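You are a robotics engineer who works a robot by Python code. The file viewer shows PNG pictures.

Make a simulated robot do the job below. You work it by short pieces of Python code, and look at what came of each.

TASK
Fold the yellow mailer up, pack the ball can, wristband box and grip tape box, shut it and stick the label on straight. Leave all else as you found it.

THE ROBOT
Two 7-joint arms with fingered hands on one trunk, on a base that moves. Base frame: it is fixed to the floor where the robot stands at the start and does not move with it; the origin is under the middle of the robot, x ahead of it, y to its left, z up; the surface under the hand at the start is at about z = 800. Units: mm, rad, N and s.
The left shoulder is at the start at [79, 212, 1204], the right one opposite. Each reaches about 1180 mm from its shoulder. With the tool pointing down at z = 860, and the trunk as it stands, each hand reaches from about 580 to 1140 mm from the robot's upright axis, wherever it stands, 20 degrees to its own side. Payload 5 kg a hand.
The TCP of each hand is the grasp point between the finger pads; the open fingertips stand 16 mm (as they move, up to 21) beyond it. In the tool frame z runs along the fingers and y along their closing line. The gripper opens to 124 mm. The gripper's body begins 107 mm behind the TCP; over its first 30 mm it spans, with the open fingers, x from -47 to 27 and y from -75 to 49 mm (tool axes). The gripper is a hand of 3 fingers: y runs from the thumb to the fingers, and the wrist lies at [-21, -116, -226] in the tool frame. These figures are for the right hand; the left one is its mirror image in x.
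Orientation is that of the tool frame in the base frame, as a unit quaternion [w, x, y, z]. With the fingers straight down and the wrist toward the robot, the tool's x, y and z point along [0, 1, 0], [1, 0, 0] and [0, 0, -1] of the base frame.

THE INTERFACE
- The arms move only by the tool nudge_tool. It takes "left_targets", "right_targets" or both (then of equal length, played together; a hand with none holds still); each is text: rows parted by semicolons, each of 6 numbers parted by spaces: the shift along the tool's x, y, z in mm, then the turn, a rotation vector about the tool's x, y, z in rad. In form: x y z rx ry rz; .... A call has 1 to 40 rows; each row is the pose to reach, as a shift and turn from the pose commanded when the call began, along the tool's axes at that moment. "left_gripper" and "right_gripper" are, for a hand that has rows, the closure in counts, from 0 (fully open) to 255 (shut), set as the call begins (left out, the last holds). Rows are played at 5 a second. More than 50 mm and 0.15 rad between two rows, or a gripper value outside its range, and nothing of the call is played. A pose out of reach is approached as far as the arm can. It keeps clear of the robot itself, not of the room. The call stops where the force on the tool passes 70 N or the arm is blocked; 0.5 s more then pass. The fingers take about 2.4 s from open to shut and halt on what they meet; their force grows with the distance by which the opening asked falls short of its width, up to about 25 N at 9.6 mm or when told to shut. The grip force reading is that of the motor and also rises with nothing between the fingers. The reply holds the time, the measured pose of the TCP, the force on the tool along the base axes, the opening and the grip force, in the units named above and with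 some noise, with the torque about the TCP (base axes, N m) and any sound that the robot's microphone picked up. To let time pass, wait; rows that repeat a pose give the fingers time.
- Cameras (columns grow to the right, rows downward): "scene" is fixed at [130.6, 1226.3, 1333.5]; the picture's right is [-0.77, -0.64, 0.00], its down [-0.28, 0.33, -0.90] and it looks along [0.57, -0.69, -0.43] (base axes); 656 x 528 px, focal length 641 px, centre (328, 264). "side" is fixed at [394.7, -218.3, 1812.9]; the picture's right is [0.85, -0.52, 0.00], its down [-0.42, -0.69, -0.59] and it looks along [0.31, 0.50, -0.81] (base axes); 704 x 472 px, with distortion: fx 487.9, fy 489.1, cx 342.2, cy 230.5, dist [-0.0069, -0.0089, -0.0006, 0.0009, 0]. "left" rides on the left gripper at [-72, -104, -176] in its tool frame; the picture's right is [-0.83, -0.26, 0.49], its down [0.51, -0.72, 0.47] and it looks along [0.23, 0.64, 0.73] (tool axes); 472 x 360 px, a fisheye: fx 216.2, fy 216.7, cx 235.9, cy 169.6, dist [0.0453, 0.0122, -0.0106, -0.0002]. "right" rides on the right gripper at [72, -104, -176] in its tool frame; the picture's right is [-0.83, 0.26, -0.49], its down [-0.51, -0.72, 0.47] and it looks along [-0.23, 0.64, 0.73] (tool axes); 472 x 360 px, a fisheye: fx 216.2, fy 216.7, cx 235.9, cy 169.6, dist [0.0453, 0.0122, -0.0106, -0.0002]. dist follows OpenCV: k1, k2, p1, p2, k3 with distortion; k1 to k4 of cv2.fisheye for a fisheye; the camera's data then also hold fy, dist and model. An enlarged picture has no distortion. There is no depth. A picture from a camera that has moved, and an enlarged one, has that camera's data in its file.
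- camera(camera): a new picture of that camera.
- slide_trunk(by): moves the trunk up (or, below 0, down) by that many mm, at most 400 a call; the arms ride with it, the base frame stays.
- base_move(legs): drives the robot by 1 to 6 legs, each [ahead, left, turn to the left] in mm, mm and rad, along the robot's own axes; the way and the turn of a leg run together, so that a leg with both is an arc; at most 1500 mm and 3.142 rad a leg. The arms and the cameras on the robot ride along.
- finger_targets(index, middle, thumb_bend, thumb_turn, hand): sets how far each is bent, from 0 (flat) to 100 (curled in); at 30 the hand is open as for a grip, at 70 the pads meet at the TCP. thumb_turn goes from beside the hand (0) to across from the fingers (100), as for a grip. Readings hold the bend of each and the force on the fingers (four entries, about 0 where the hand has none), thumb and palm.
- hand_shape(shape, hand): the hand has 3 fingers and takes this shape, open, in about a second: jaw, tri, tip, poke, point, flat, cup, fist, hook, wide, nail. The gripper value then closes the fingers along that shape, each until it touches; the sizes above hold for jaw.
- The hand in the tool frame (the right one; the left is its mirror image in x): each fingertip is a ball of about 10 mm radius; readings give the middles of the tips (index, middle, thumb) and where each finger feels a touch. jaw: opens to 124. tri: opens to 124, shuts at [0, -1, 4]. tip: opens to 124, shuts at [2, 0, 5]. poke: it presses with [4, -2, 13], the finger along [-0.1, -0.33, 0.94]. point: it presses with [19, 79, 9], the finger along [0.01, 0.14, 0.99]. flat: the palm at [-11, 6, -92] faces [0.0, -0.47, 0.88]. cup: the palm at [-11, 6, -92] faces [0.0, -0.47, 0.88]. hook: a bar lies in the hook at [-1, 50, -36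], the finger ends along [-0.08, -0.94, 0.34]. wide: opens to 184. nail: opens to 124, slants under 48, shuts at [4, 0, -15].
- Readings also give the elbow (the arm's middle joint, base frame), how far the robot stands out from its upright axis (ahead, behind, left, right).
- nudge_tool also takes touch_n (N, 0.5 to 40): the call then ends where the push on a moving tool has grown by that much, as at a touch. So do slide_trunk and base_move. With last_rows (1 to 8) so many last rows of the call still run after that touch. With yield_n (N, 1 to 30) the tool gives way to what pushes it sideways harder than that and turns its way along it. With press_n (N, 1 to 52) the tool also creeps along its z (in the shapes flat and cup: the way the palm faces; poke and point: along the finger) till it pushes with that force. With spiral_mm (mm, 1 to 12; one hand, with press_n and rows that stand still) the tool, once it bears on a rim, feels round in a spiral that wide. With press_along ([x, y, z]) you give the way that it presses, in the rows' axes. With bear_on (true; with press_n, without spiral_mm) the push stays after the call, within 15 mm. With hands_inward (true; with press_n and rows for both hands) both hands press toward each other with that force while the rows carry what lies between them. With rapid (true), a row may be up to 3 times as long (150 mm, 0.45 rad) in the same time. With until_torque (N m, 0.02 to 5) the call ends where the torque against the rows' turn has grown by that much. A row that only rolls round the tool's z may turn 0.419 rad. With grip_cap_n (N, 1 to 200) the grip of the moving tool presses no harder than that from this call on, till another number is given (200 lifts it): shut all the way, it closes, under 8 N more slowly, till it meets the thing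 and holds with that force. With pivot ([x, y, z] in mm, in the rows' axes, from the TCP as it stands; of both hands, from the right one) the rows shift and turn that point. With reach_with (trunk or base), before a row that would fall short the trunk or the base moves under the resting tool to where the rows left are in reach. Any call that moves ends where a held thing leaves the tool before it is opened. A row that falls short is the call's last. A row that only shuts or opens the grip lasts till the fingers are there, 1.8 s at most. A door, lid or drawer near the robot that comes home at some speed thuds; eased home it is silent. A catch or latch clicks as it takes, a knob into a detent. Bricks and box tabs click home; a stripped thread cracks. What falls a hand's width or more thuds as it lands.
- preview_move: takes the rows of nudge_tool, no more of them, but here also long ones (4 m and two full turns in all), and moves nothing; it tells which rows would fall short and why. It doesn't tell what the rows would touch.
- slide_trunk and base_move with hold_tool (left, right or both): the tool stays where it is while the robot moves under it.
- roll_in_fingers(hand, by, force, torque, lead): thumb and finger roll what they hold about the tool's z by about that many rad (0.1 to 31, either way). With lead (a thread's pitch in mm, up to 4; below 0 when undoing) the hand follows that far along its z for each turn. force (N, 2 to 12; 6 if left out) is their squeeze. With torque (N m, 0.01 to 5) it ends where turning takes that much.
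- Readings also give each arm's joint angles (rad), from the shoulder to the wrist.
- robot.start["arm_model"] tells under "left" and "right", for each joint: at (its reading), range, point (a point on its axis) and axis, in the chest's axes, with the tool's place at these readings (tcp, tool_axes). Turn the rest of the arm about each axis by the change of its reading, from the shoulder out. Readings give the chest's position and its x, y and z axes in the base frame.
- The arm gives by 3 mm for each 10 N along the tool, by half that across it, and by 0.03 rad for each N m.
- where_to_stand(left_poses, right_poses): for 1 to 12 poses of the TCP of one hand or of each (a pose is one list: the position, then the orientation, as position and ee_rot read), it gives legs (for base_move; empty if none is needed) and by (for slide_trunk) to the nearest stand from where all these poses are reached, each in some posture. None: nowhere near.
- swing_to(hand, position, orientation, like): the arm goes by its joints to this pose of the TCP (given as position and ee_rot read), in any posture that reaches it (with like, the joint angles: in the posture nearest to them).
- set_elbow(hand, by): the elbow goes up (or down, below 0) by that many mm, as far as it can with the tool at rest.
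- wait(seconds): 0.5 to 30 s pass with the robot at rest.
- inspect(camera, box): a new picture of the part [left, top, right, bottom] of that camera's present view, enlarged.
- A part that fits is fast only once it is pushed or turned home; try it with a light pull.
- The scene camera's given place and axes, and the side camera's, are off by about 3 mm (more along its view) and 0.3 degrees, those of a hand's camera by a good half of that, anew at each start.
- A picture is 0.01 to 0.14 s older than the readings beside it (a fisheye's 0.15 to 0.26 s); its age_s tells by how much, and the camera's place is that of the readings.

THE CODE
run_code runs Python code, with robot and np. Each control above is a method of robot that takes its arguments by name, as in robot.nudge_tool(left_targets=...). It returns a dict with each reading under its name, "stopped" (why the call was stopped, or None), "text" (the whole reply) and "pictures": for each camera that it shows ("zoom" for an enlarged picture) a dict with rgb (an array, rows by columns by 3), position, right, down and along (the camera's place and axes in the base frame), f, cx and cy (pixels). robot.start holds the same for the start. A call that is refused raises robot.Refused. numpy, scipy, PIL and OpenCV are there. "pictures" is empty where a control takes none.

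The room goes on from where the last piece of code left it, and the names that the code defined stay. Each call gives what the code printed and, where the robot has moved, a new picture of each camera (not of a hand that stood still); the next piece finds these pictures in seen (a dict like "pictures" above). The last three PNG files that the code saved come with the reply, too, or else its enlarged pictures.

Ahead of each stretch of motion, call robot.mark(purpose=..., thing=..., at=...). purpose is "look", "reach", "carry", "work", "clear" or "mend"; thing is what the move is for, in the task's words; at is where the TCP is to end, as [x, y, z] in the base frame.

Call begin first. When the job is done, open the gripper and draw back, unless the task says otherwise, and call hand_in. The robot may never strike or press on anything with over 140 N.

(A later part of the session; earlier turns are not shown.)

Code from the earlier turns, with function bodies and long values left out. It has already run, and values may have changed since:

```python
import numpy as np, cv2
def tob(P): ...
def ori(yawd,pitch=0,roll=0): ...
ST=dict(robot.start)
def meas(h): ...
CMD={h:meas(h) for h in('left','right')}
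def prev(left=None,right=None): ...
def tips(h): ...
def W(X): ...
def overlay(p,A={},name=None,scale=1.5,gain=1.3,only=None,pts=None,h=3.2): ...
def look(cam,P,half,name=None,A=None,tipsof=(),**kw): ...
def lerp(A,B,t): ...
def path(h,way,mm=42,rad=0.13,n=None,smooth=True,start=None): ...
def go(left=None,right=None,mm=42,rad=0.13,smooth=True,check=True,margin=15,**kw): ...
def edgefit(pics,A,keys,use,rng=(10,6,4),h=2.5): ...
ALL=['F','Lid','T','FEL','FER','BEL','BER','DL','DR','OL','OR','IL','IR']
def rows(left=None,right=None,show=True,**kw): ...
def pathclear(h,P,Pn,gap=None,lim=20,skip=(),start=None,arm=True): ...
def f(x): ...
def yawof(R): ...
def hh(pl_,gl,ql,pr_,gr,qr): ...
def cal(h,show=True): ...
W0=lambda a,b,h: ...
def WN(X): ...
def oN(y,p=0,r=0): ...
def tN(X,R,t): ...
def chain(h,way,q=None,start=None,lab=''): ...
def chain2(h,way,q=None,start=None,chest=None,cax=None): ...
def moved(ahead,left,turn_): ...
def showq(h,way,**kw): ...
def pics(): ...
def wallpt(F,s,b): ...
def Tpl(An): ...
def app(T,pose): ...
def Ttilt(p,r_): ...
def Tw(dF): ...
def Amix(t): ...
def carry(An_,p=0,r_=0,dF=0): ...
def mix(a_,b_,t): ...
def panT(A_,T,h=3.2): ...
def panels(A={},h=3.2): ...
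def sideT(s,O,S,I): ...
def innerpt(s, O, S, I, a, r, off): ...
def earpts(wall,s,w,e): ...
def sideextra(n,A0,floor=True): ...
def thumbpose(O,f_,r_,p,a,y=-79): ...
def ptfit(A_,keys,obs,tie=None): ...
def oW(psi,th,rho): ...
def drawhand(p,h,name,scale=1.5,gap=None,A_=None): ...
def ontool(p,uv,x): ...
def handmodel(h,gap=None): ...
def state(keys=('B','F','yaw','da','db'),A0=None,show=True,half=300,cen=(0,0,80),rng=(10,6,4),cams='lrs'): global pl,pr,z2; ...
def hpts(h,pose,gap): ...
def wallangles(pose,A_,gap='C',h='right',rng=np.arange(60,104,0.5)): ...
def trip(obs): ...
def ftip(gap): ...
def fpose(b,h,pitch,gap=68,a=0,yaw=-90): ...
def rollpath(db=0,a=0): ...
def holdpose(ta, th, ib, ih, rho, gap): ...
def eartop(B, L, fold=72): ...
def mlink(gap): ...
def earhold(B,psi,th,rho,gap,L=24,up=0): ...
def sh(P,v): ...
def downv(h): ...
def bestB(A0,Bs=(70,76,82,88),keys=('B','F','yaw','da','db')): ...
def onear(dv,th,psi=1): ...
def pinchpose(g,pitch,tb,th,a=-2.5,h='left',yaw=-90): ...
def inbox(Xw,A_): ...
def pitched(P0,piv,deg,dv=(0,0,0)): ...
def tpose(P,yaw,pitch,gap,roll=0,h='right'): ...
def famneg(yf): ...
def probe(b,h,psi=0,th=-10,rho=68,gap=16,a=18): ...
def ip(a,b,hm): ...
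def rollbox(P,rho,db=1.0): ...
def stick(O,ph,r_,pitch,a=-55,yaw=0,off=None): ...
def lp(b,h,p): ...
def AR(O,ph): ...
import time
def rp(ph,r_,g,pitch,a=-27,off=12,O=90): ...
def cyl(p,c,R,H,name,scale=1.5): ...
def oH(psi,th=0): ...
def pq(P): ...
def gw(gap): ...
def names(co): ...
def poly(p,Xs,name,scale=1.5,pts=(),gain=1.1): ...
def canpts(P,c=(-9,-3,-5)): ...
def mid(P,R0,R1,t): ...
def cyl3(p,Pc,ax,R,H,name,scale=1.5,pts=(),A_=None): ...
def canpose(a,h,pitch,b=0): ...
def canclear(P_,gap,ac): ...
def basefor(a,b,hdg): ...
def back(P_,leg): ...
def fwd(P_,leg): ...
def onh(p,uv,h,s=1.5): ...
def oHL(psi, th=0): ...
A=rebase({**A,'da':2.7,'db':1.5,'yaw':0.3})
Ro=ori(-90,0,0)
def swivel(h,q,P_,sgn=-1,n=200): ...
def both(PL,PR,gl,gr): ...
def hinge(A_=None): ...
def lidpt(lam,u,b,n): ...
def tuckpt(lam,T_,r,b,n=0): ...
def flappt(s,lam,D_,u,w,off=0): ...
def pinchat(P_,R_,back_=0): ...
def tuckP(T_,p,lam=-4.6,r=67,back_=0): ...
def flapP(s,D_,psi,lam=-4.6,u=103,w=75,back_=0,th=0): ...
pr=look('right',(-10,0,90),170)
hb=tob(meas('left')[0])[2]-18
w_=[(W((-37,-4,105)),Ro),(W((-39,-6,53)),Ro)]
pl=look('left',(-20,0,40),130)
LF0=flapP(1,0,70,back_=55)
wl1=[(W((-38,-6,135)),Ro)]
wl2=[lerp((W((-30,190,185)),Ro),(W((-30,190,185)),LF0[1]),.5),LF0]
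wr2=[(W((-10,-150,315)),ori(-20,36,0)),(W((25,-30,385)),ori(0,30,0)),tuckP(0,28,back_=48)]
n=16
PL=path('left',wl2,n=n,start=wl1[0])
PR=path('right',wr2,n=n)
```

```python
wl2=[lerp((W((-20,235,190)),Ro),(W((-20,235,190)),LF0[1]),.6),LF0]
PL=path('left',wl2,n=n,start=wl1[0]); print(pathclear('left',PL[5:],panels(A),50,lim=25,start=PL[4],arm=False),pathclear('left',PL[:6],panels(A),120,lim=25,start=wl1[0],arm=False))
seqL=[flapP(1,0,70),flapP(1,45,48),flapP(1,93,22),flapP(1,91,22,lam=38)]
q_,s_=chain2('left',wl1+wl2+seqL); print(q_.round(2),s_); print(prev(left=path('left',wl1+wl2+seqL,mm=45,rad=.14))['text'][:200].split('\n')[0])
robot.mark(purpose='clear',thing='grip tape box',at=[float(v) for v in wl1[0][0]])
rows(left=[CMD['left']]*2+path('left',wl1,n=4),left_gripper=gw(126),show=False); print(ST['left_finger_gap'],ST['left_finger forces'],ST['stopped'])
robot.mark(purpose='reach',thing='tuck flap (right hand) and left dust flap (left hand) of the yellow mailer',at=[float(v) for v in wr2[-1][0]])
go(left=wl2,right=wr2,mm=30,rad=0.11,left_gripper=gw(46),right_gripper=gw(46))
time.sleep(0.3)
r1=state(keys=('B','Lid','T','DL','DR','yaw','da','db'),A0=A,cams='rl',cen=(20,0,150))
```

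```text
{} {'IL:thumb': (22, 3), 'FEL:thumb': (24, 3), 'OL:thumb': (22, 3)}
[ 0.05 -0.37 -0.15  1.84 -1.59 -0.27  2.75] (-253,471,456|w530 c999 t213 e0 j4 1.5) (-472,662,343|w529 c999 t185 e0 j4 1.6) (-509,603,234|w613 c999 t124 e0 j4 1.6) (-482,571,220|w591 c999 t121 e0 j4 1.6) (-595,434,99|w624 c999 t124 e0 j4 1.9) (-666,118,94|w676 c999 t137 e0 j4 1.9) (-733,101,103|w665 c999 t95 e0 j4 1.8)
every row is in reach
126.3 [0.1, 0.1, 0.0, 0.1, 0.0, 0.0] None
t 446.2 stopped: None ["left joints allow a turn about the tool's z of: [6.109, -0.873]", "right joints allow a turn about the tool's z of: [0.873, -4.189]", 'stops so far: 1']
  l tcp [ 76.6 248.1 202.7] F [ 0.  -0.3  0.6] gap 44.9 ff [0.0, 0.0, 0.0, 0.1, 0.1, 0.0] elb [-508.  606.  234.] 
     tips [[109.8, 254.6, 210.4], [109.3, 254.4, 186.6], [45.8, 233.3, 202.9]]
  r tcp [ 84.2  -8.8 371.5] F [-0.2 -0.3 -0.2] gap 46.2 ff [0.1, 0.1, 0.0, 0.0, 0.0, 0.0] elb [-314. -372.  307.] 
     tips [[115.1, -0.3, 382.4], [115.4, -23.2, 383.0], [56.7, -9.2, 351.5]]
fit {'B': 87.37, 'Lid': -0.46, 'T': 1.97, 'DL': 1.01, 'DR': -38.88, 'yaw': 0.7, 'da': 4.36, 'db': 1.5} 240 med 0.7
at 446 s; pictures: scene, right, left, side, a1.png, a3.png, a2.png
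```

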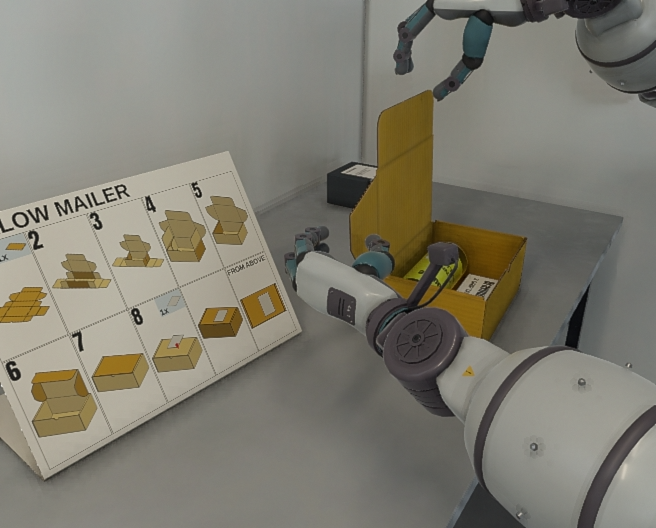

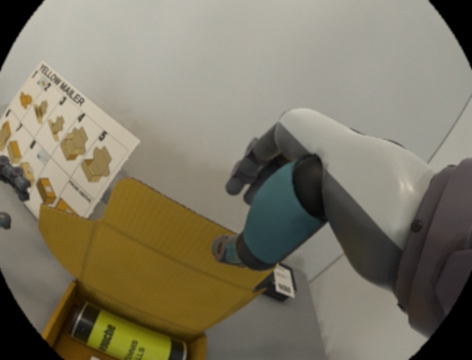

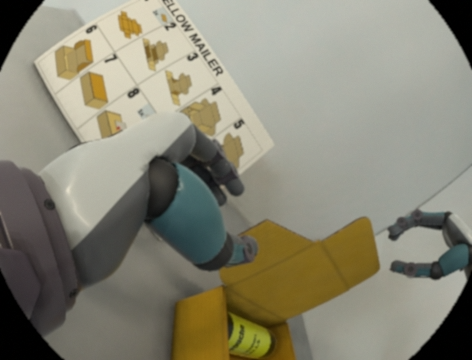

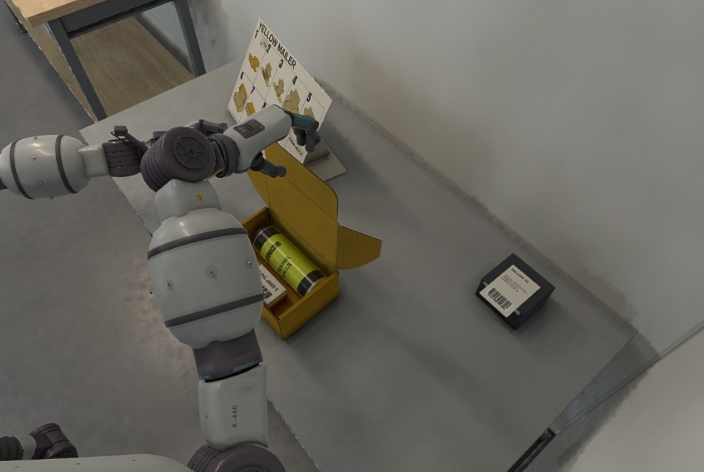

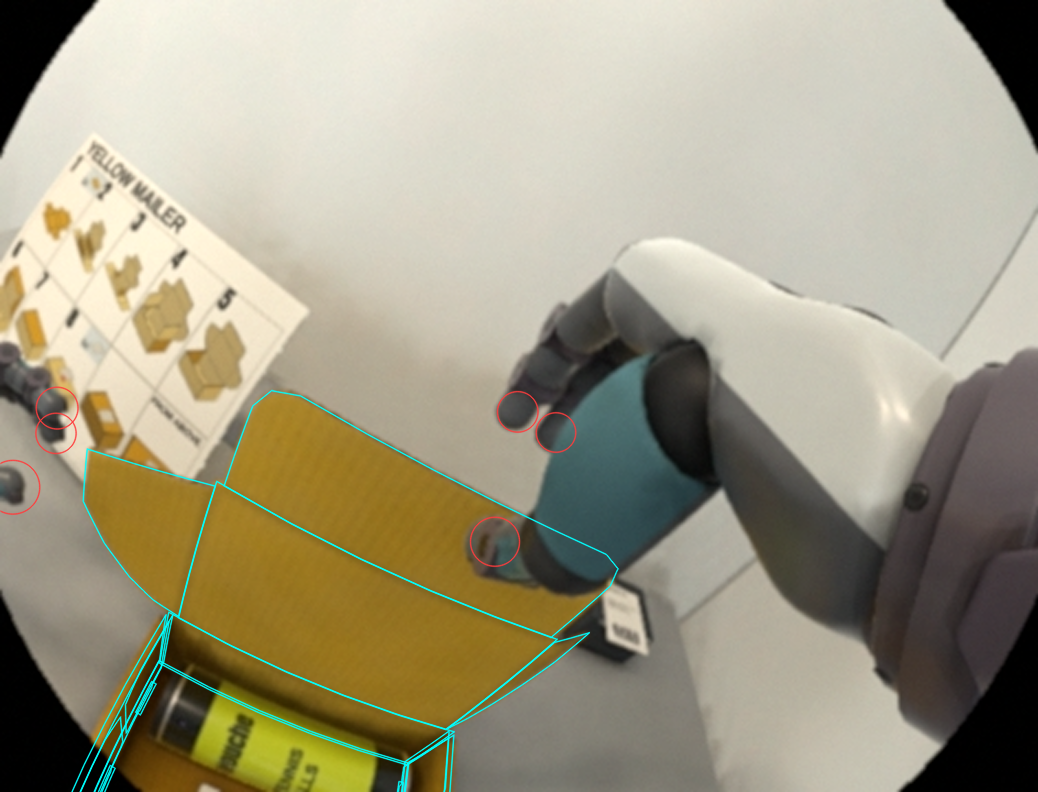

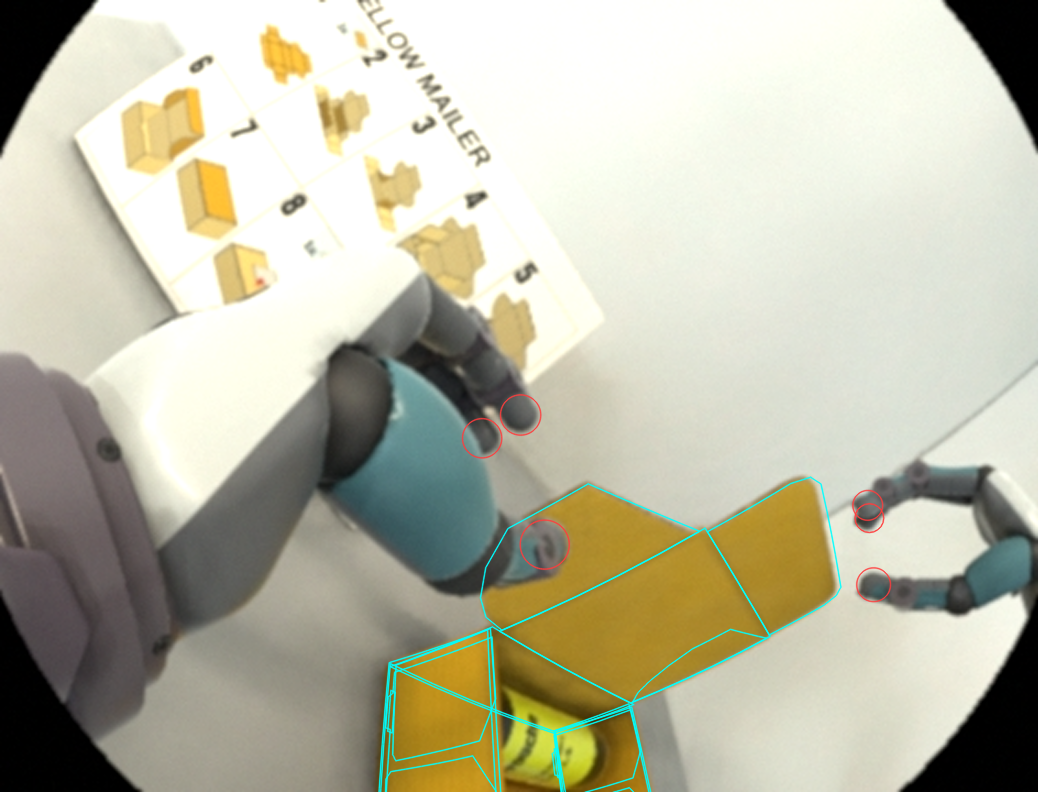

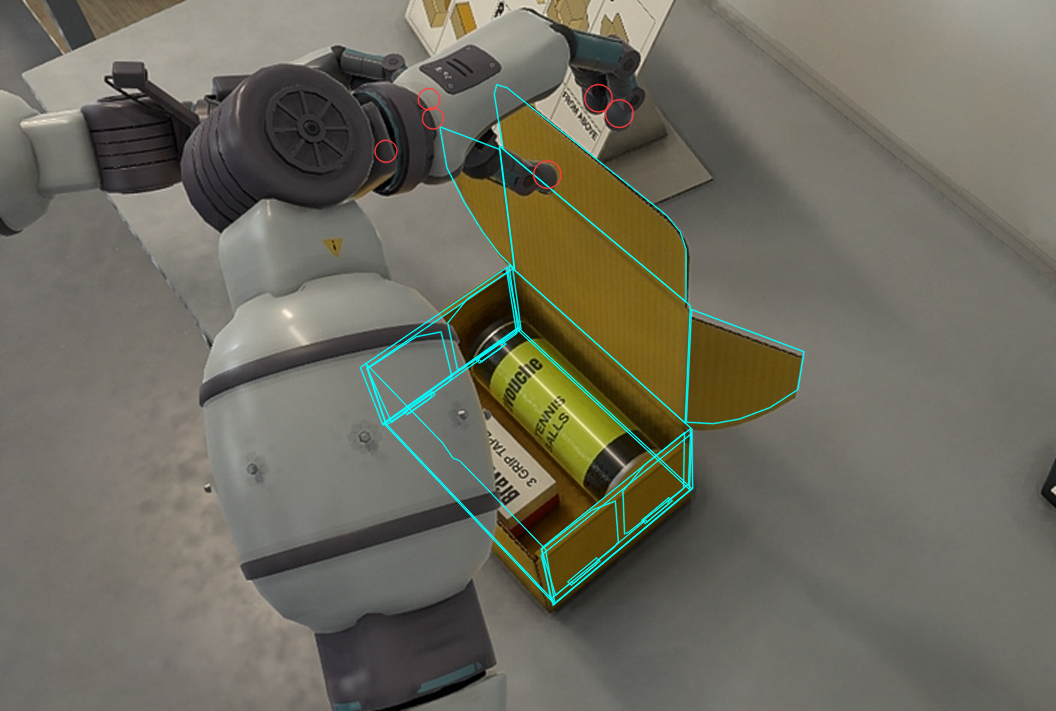

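```python
lam0=-3.9
PT0=tuckP(1.5,28,lam=lam0); PL0=flapP(1,1,70,lam=lam0)
print(tob(PT0[0]),tob(PL0[0]))
robot.mark(purpose='reach',thing='tuck flap (right hand) and left dust flap (left hand) of the yellow mailer',at=[float(v) for v in PT0[0]])
go(left=[PL0],right=[PT0],mm=14,left_gripper=gw(34),right_gripper=gw(34),show=False); print(ST['left_finger forces'],ST['right_finger forces'])
rows(left=[PL0]*8,right=[PT0]*8,left_gripper=255,right_gripper=255,grip_cap_n=9)
print(ST['left_fingertips'],ST['right_fingertips'])
time.sleep(0.3)
r1=state(keys=('B','Lid','T','DL','yaw','da','db'),A0=r1,cams='rl',cen=(20,0,150))
```

```text
[100.30830424 -10.         329.18949893] [ 93.02942648 196.21719393 203.49139709]
[0.0, 0.0, 0.0, 0.1, 0.0, 0.1] [0.0, 0.0, 0.0, 0.0, 0.0, 0.1]
t 451.6 stopped: None ["left joints allow a turn about the tool's z of: [6.283, -0.873]", "right joints allow a turn about the tool's z of: [1.92, -4.189]", 'stops so far: 1']
  l tcp [ 95.3 195.5 204.8] F [-0.  -1.2  0.3] gap 1.8 ff [3.7, 2.6, 0.0, 0.0, 6.4, 0.0] elb [-482.  571.  222.] 
     tips [[102.9, 193.7, 213.7], [102.4, 192.4, 189.2], [83.7, 188.3, 204.7]]
  r tcp [102.1 -11.1 330.5] F [0.2 1.9 0.4] gap 0.5 ff [4.3, 3.3, 0.0, 0.0, 8.0, 0.0] elb [-324. -367.  290.] 
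     tips [[112.0, -3.2, 329.9], [112.4, -27.0, 330.3], [92.6, -10.6, 320.8]]
[[-8.9, 6.5, 4.3], [15.6, 5.7, 5.4], [0.2, -13.3, 2.8]] [[7.9, 8.5, 5.2], [-15.9, 9.0, 5.1], [0.5, -12.9, 4.1]]
fit {'B': 86.05, 'Lid': -0.29, 'T': 5.94, 'DL': 7.79, 'yaw': -0.01, 'da': 3.7, 'db': 1.61} 228 med 0.84
at 452 s; pictures: scene, right, left, side, a1.png, a3.png, a2.png
```

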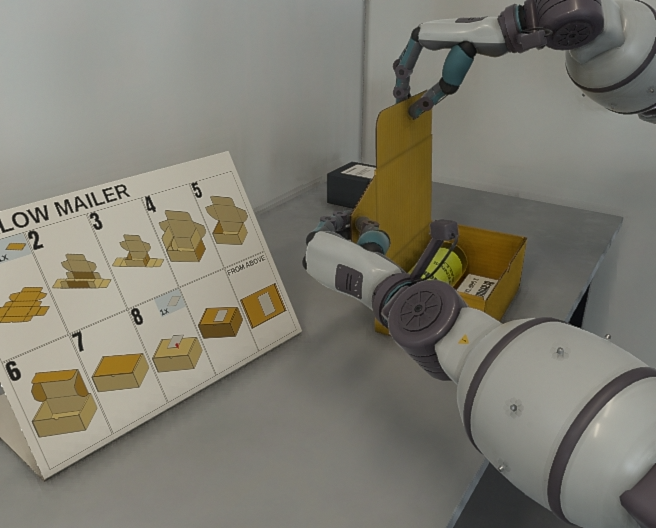

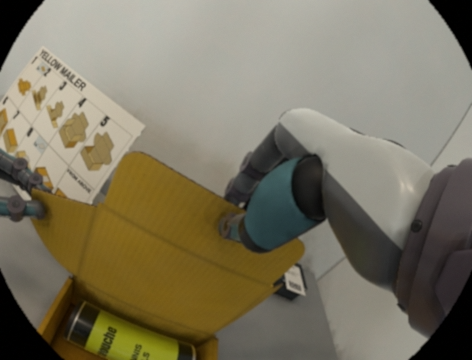

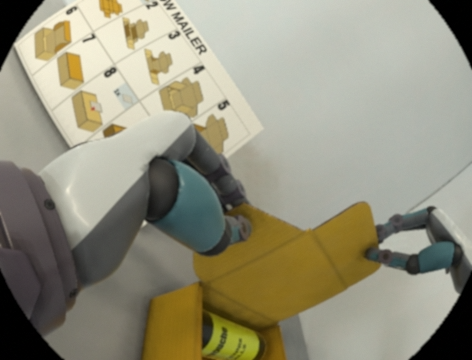

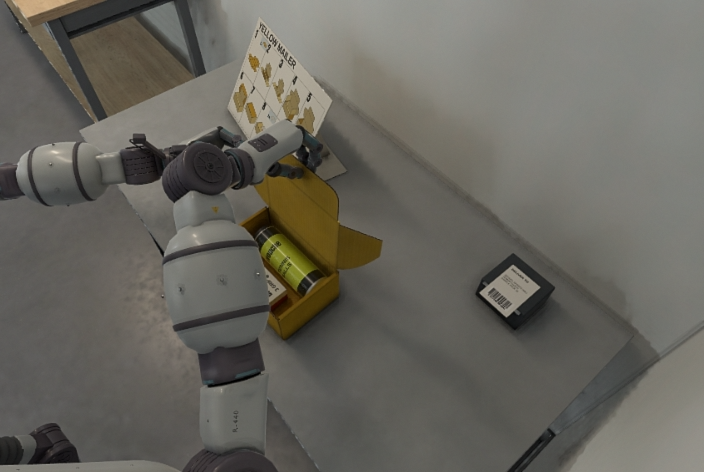

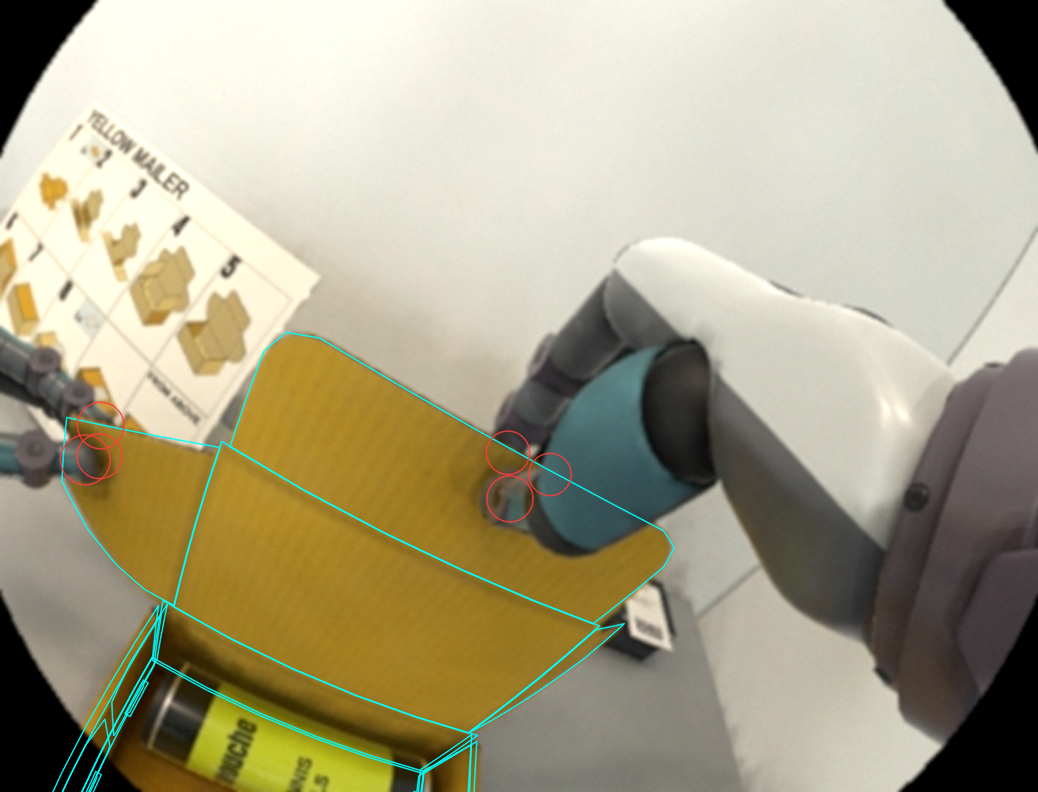

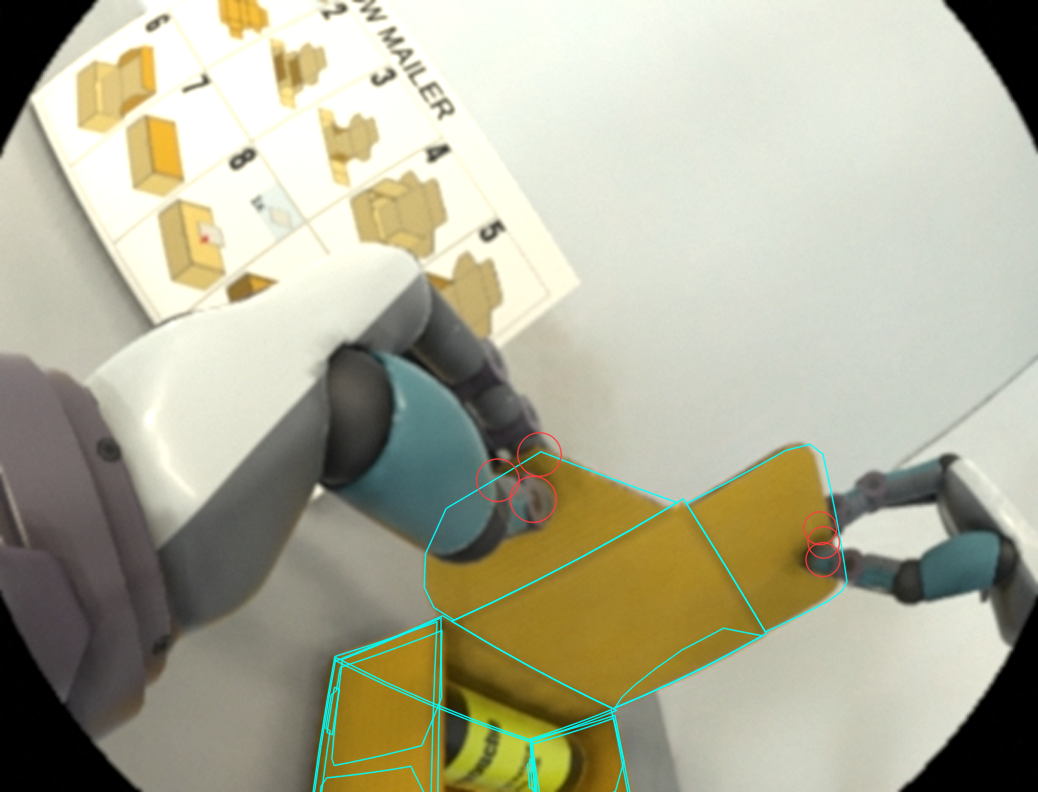

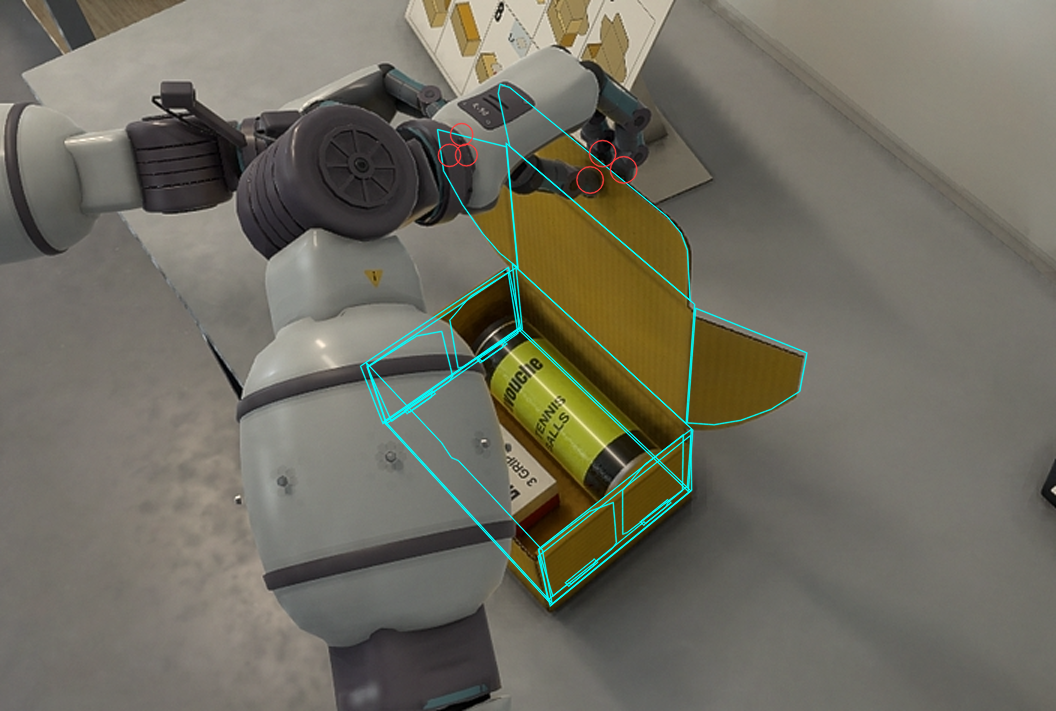

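```python
def tp(T_): return tuckP(T_,28+(T_-1.5)*62/118.5,lam=lam0)
w_=[tp(t_) for t_ in np.arange(8,57,8)]
robot.mark(purpose='work',thing='tuck flap of the yellow mailer: fold it',at=[float(v) for v in tp(120)[0]])
rows(right=w_)
time.sleep(0.3)
r2=state(keys=('B','Lid','T','DL','yaw','da','db'),A0={**r1,'T':56},cams='rl',cen=(20,0,150))
```

```text
t 453.4 stopped: None ["right joints allow a turn about the tool's z of: [2.618, -5.411]", 'stops so far: 1']
  l tcp [ 93.3 195.6 204.8] F [-0.8 -1.3  1.1] gap 1.8 ff [3.3, 3.5, 0.0, 0.0, 7.4, 0.0] elb [-482.  571.  222.] 
     tips [[100.1, 193.4, 214.1], [101.9, 193.7, 189.9], [81.3, 187.9, 204.8]]
  r tcp [ 41.7  -9.9 307.9] F [-0.7  0.1  8. ] gap 0.7 ff [6.3, 6.1, 0.1, 0.1, 7.8, 0.1] elb [-425. -403.  224.] 
     tips [[51.0, -1.6, 313.6], [52.2, -25.2, 313.0], [38.6, -9.1, 299.9]]
fit {'B': 86.61, 'Lid': 7.16, 'T': -43.38, 'DL': -2.88, 'yaw': 0.57, 'da': 4.48, 'db': 2.55} 193 med 0.82
at 453 s; pictures: scene, right, side, a1.png, a3.png, a2.png
```

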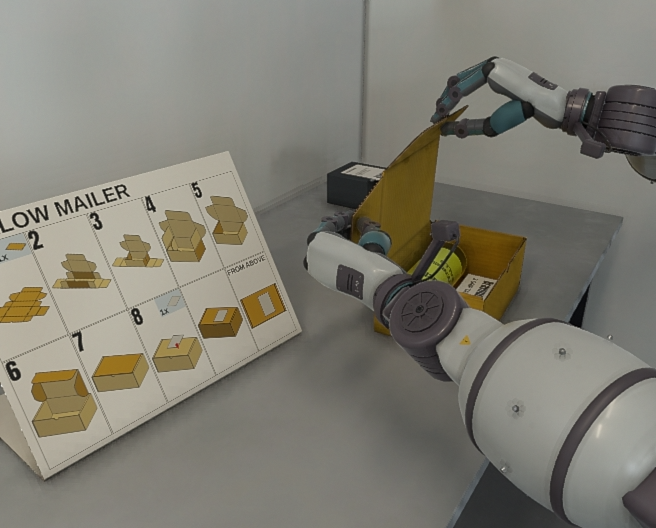

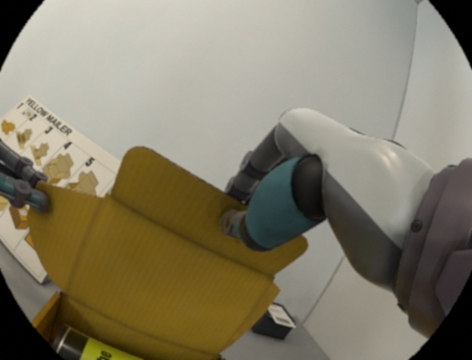

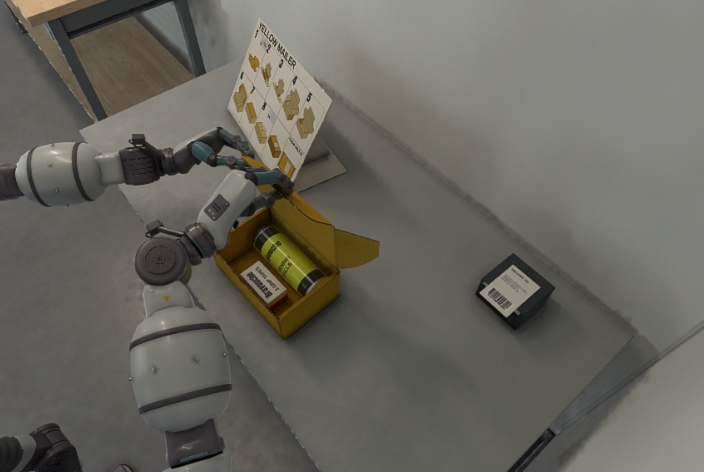

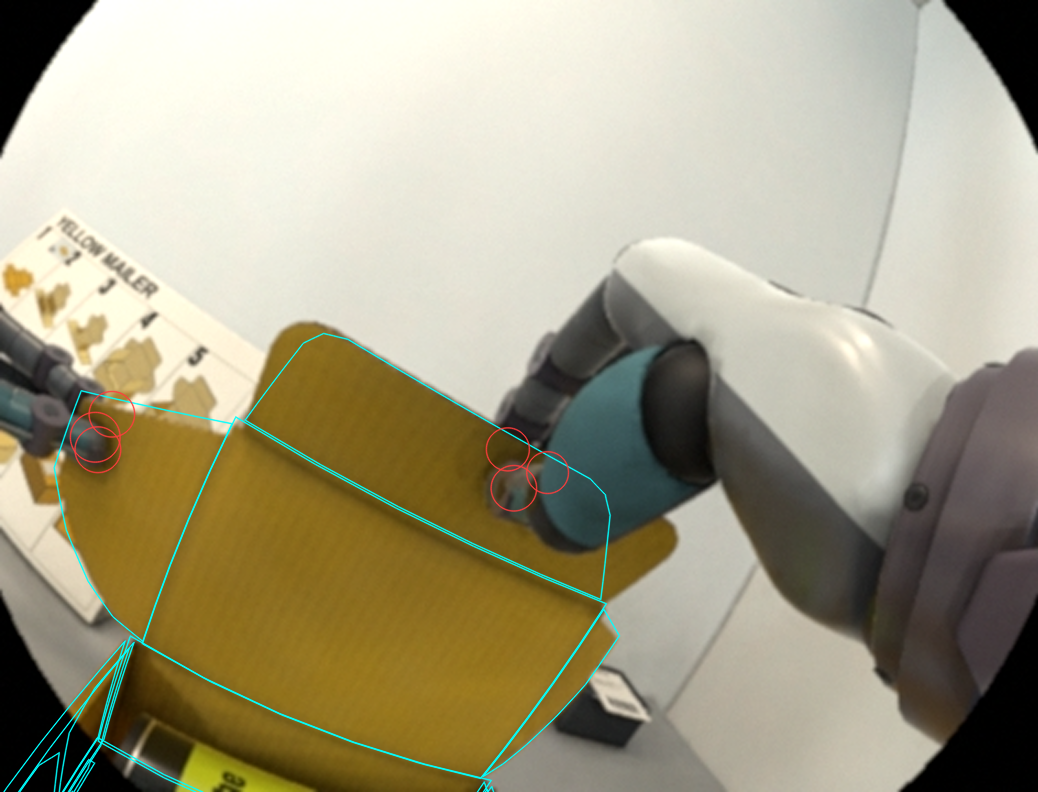

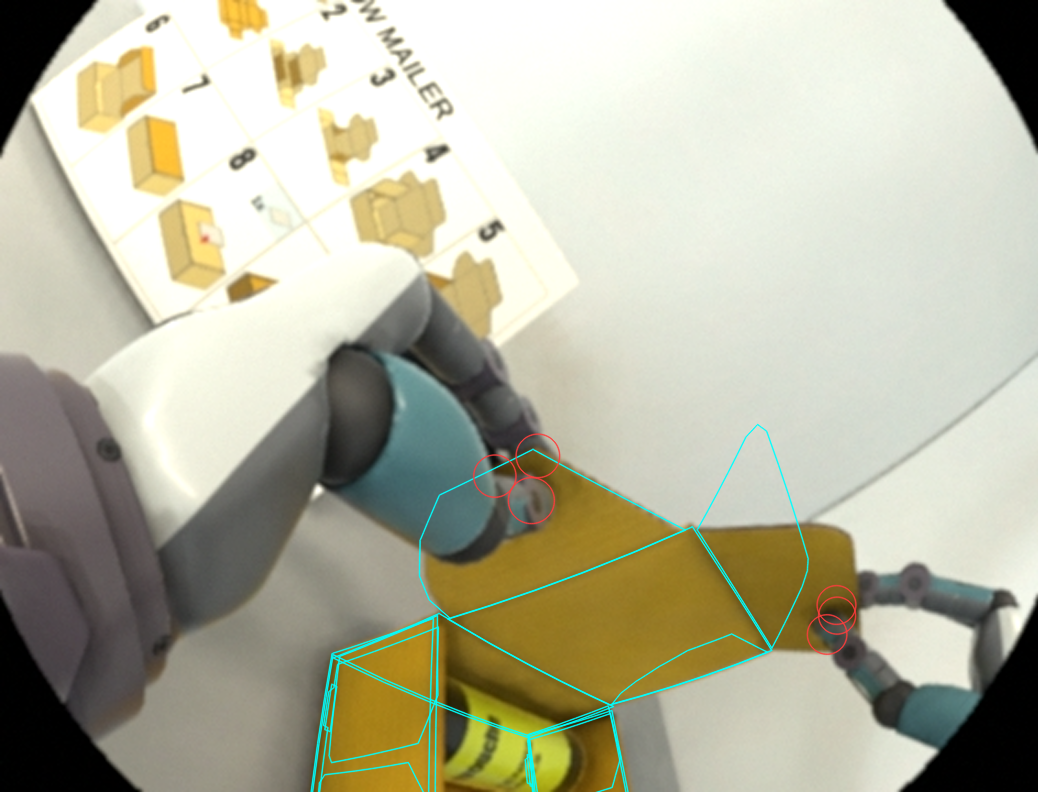

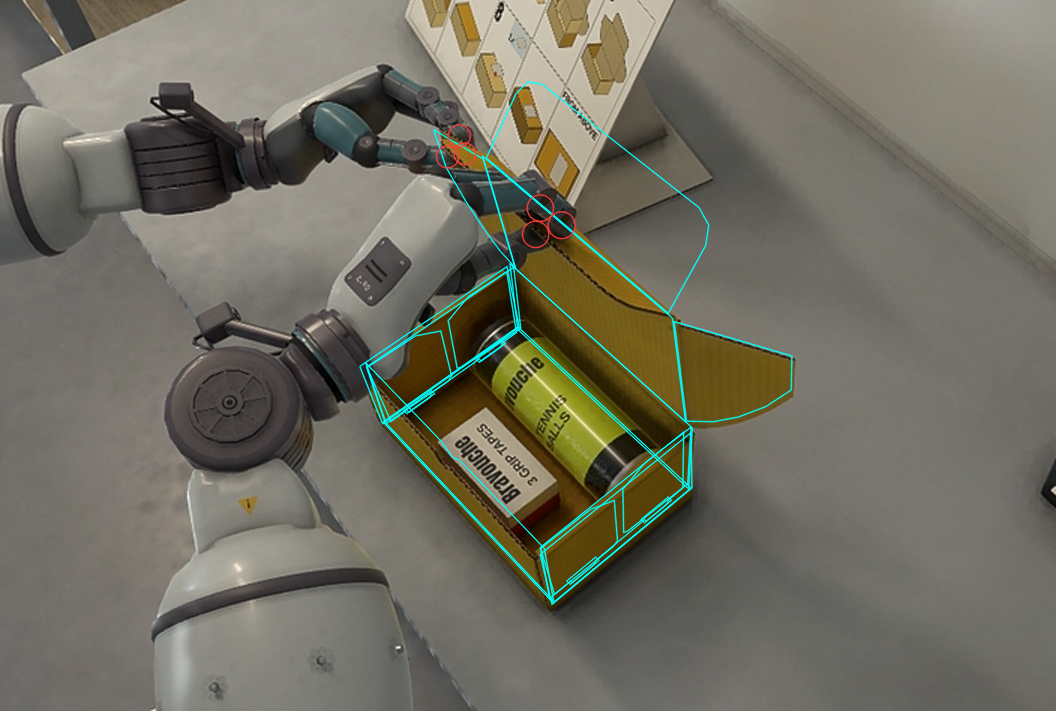

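```python
r2=edgefit([pl,pr],{**r2,'T':40,'da':3,'B':86,'DL':0},['Lid','T','DL'],ALL,rng=(8,5,3))
overlay(pl,r2,'a1.png',scale=2.2)
Pn=panels(r2,h=1.6); cr=Pn['T'][[0,-1]].mean(0); t_=np.array([tob(x_) for x_ in tips('right')]); pc=(t_[0]+t_[1])/4+t_[2]/2
print(cr.round(1),pc.round(1),np.linalg.norm((pc-cr)[[0,2]]), np.degrees(np.arctan2(cr[0]-pc[0],pc[2]-cr[2])))
```

```text
fit {'Lid': 7.35, 'T': 36.74, 'DL': -2.58} 196 med 0.79
[ 82.4   3.3 258.4] [ 45.1 -11.3 306.6] 60.94487306796315 37.717710564393016
at 453 s; pictures: a1.png
```

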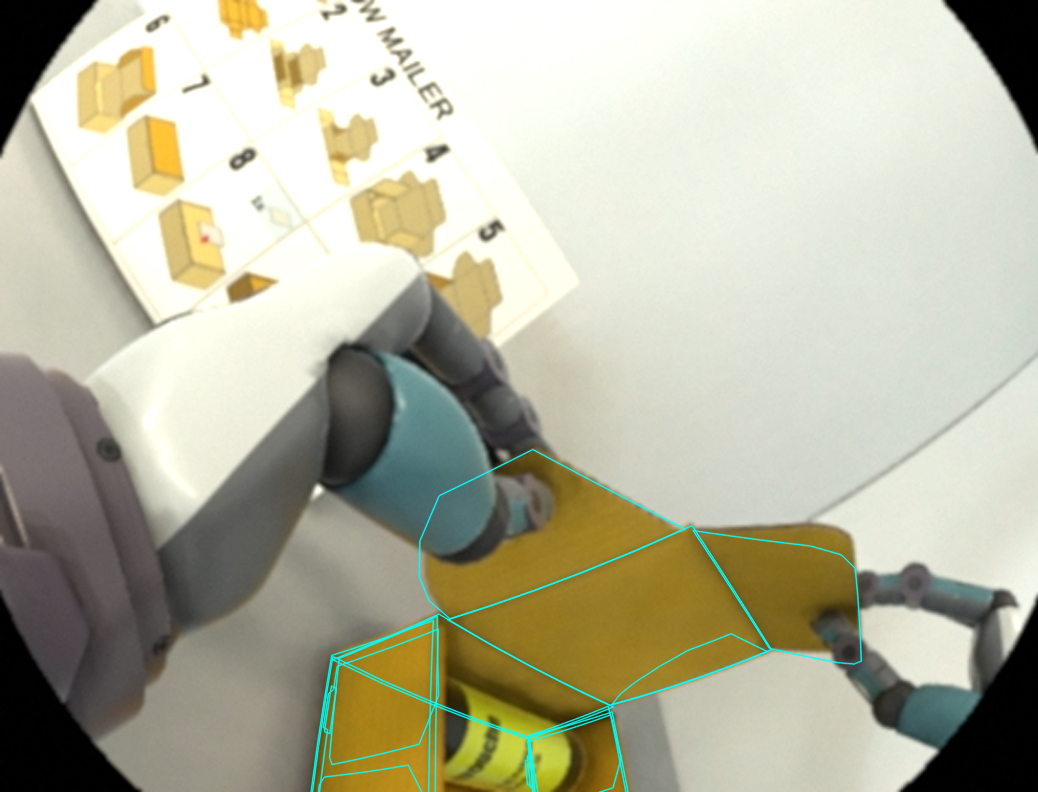

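```python
def tp(T_): return tuckP(T_,56.5+(T_-50)*39/72,lam=-2,r=61)
w_=[tp(t_) for t_ in np.arange(58,123,8)]
print(chain2('right',w_[::4]),prev(right=w_)['text'][:80].split('\n')[0],pathclear('right',w_,panels({**r2,'Lid':2,'T':120}),2,lim=20,skip=('T',)),both([CMD['left']]*len(w_),w_,2,2))
rows(right=w_+[w_[-1]])
time.sleep(0.3)
r3=state(keys=('Lid','T','DL'),A0={**r2,'T':118,'Lid':3},cams='rl',cen=(20,0,150))
```

```text
(array([ 0.6627276 ,  0.55907062, -0.97000486,  1.65802376, -1.81478772,
       -1.17831978,  2.13921354]), '(-439,-400,209|w188 c999 t213 e0 j4 2.1) (-477,-388,178|w190 c999 t142 e0 j4 1.9) (-464,-359,167|w206 c999 t33 e0 j4 1.7)') every row is in reach {} [196, 194, 192, 189, 187, 184, 182, 180, 177]
t 455.5 stopped: None ["right joints allow a turn about the tool's z of: [3.142, -1.396]", 'stops so far: 1']
  l tcp [ 93.1 195.2 203.7] F [ 0.7 -1.   0. ] gap 2.2 ff [3.2, 3.6, 0.0, 0.0, 6.7, 0.1] elb [-483.  574.  221.] 
     tips [[100.0, 193.1, 213.0], [99.6, 192.1, 188.0], [81.3, 188.0, 203.8]]
  r tcp [ 38.8 -10.8 227.1] F [ 0.3 -0.8  6.5] gap 0.6 ff [7.6, 7.5, 0.0, 0.0, 8.6, 0.1] elb [-457. -360.  170.] 
     tips [[42.4, -1.7, 236.0], [42.8, -25.4, 236.5], [44.2, -11.4, 215.8]]
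fit {'Lid': 5.4, 'T': 109.23, 'DL': -5.04} 225 med 0.78
at 456 s; pictures: scene, right, side, a1.png, a3.png, a2.png
```

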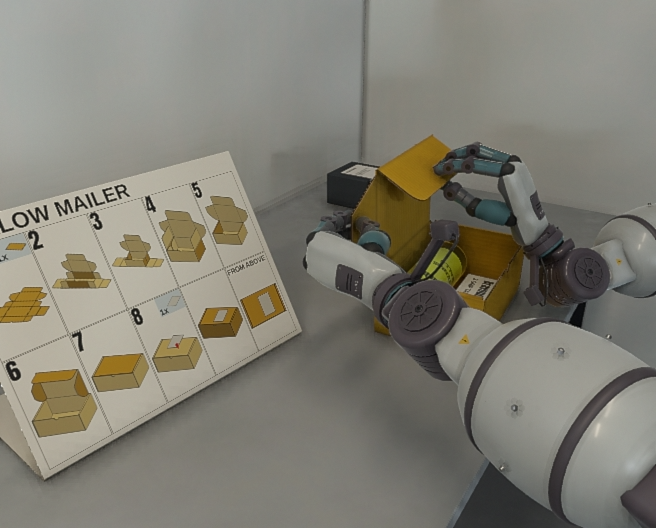

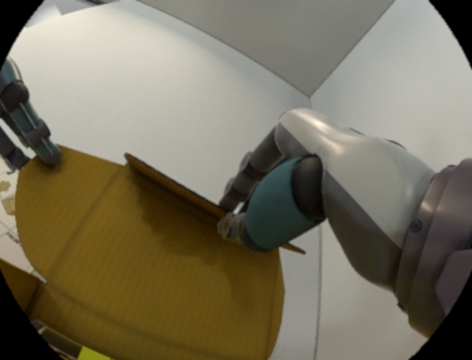

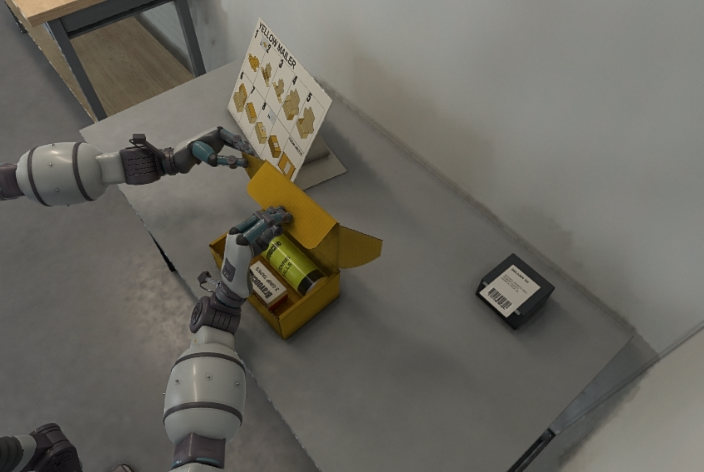

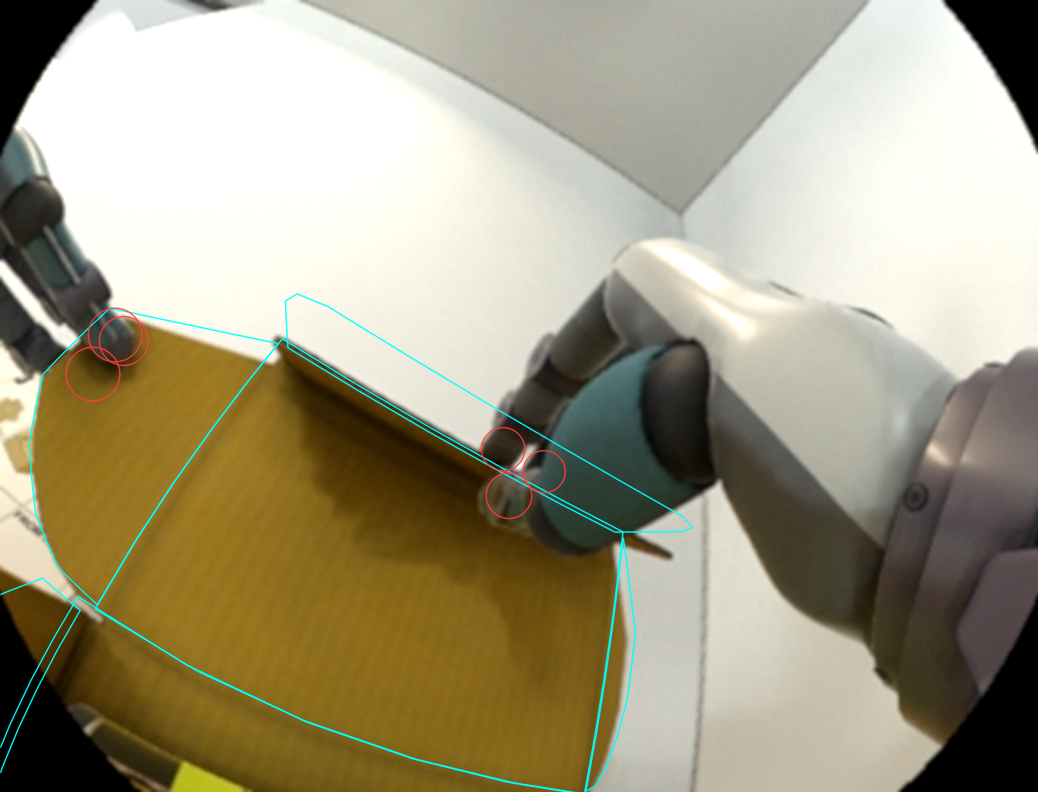

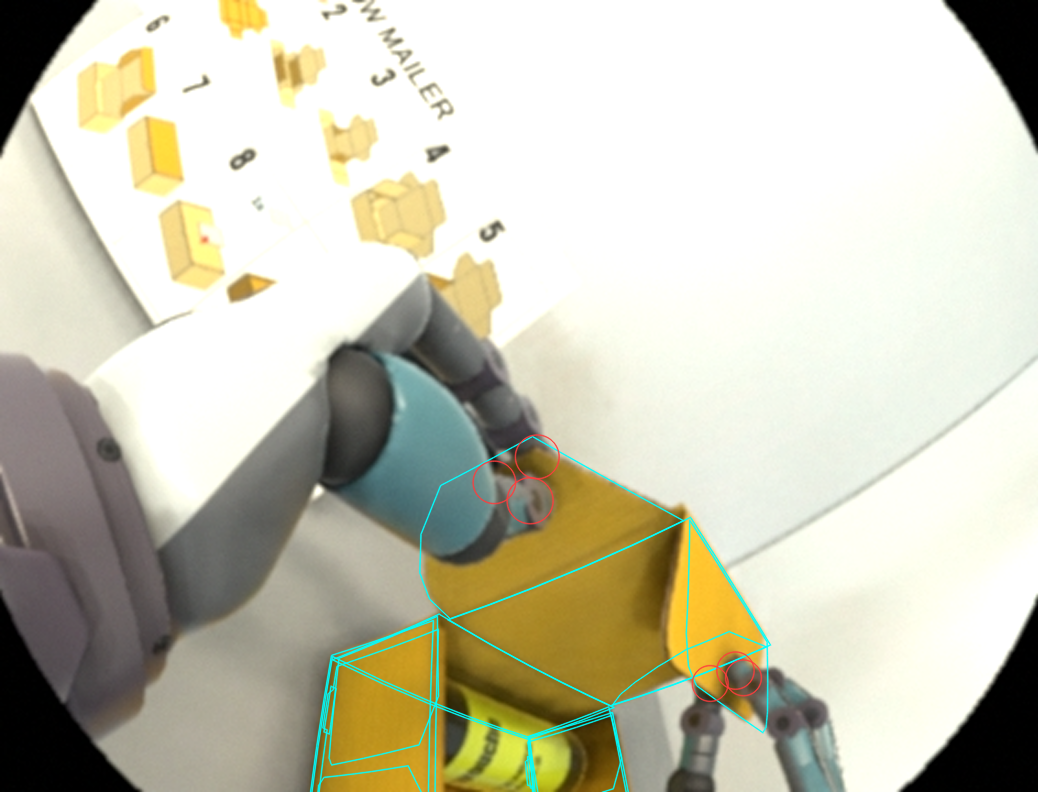

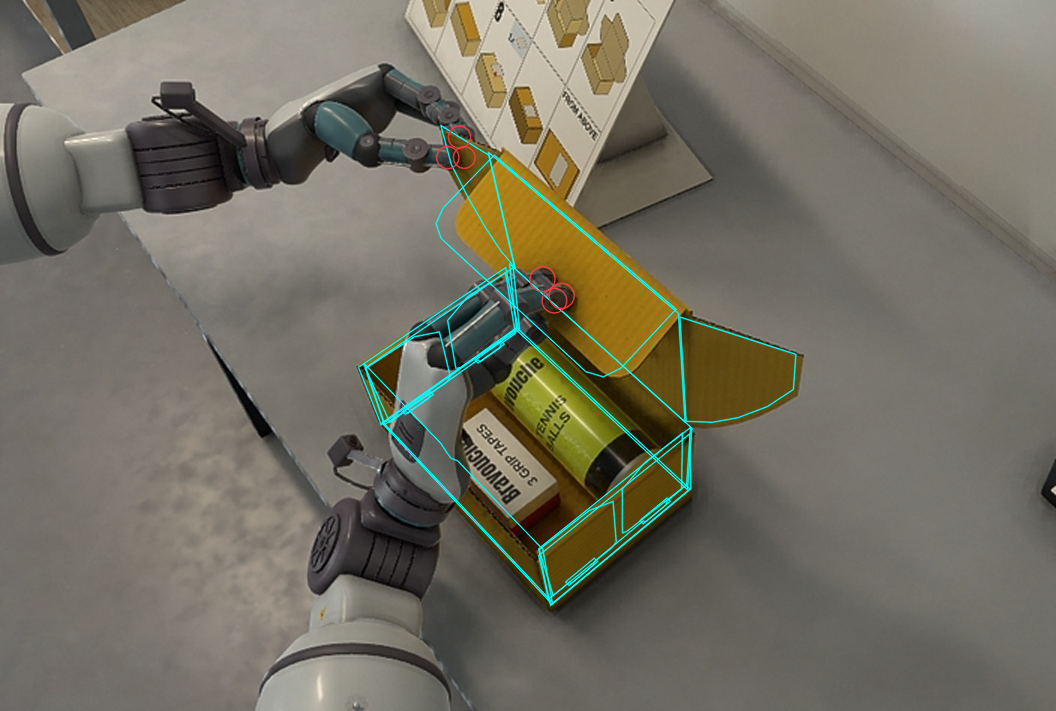

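```python
rel=[tp(100),tp(76),pinchat(tuckpt(-2,66,61,-10),ori(0,62,0),55)]
Pn=panels({**A,'T':64,'DR':-41})
RF0=flapP(-1,-41,100,lam=lam0,back_=48)
def tryway(w_,gap=46,h='right',Pn_=None,lim=25):
    q_,s_=chain2(h,w_); PP=path(h,w_); print(q_.round(1),s_); print('   ',len(PP),prev(**{h:PP})['text'][:150].split('\n')[0] if len(PP)<=40 else '',pathclear(h,PP,Pn_ or Pn,gap,lim=lim))
fold=[flapP(-1,-41,100,lam=lam0),flapP(-1,0,72,lam=lam0),flapP(-1,45,45,lam=lam0),flapP(-1,93,22,lam=lam0)]
for m1,m2 in[(((-20,-170,270),0.15),((110,-270,230),0.55)),(((0,-190,270),0.05),((140,-300,225),0.35)),(((-10,-170,260),0.3),((90,-260,215),0.7))]:
    w_=rel+[mid(m1[0],rel[-1][1],RF0[1],m1[1]),mid(m2[0],rel[-1][1],RF0[1],m2[1]),RF0]
    tryway(w_); print('   ',chain2('right',w_+fold)[1].split(') (')[6:])
```

```text
[ 1.2  0.7 -1.2  0.7 -0.   1.2  2.7] (-478,-381,173|w204 c999 t69 e0 j4 1.9) (-473,-389,181|w197 c999 t146 e0 j4 2.0) (-470,-404,193|w182 c999 t208 e0 j4 2.2) (-571,-550,313|w27 c999 t247 e0 j4 2.2) (-483,-557,388|w14 c999 t224 e0 j4 1.5) (-327,-422,348|w36 c999 t120 e0 j4 0.7)
    21 every row is in reach {'T:middle': (-12, 2), 'T:index': (-10, 3)}
    ['-339,-433,344|w156 c999 t120 e0 j4 0.9', '-488,-515,301|w69 c999 t121 e0 j4 1.5', '-630,-331,107|w82 c999 t124 e0 j4 1.9', '-658,-11,83|w317 c999 t131 e0 j4 2.0)']
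[ 1.2  0.7 -1.1  0.7 -0.1  1.2  2.8] (-478,-381,173|w204 c999 t69 e0 j4 1.9) (-473,-389,181|w197 c999 t146 e0 j4 2.0) (-470,-404,193|w182 c999 t208 e0 j4 2.2) (-562,-539,298|w39 c999 t235 e0 j4 2.2) (-499,-542,339|w29 c999 t216 e0 j4 1.6) (-331,-420,338|w41 c999 t120 e0 j4 0.7)
    23 every row is in reach {'T:middle': (-12, 2), 'T:index': (-10, 3)}
    ['-344,-430,332|w158 c999 t120 e0 j4 0.9', '-493,-509,289|w75 c999 t121 e0 j4 1.5', '-627,-348,114|w87 c999 t124 e0 j4 1.9', '-661,-39,77|w295 c999 t131 e0 j4 2.0)']
[ 1.2  0.7 -1.2  0.7 -0.   1.2  2.7] (-478,-381,173|w204 c999 t69 e0 j4 1.9) (-473,-389,181|w197 c999 t146 e0 j4 2.0) (-470,-404,193|w182 c999 t208 e0 j4 2.2) (-573,-561,332|w17 c999 t247 e0 j4 2.1) (-467,-551,391|w10 c999 t195 e0 j4 1.4) (-327,-422,348|w53 c999 t120 e0 j4 0.7)
    20 every row is in reach {'T:middle': (-12, 2), 'T:index': (-11, 3)}
    ['-339,-433,344|w156 c999 t120 e0 j4 0.9', '-488,-515,301|w69 c999 t121 e0 j4 1.5', '-630,-331,107|w82 c999 t124 e0 j4 1.9', '-659,-11,83|w317 c999 t131 e0 j4 2.0)']
at 456 s; pictures: scene, side
```

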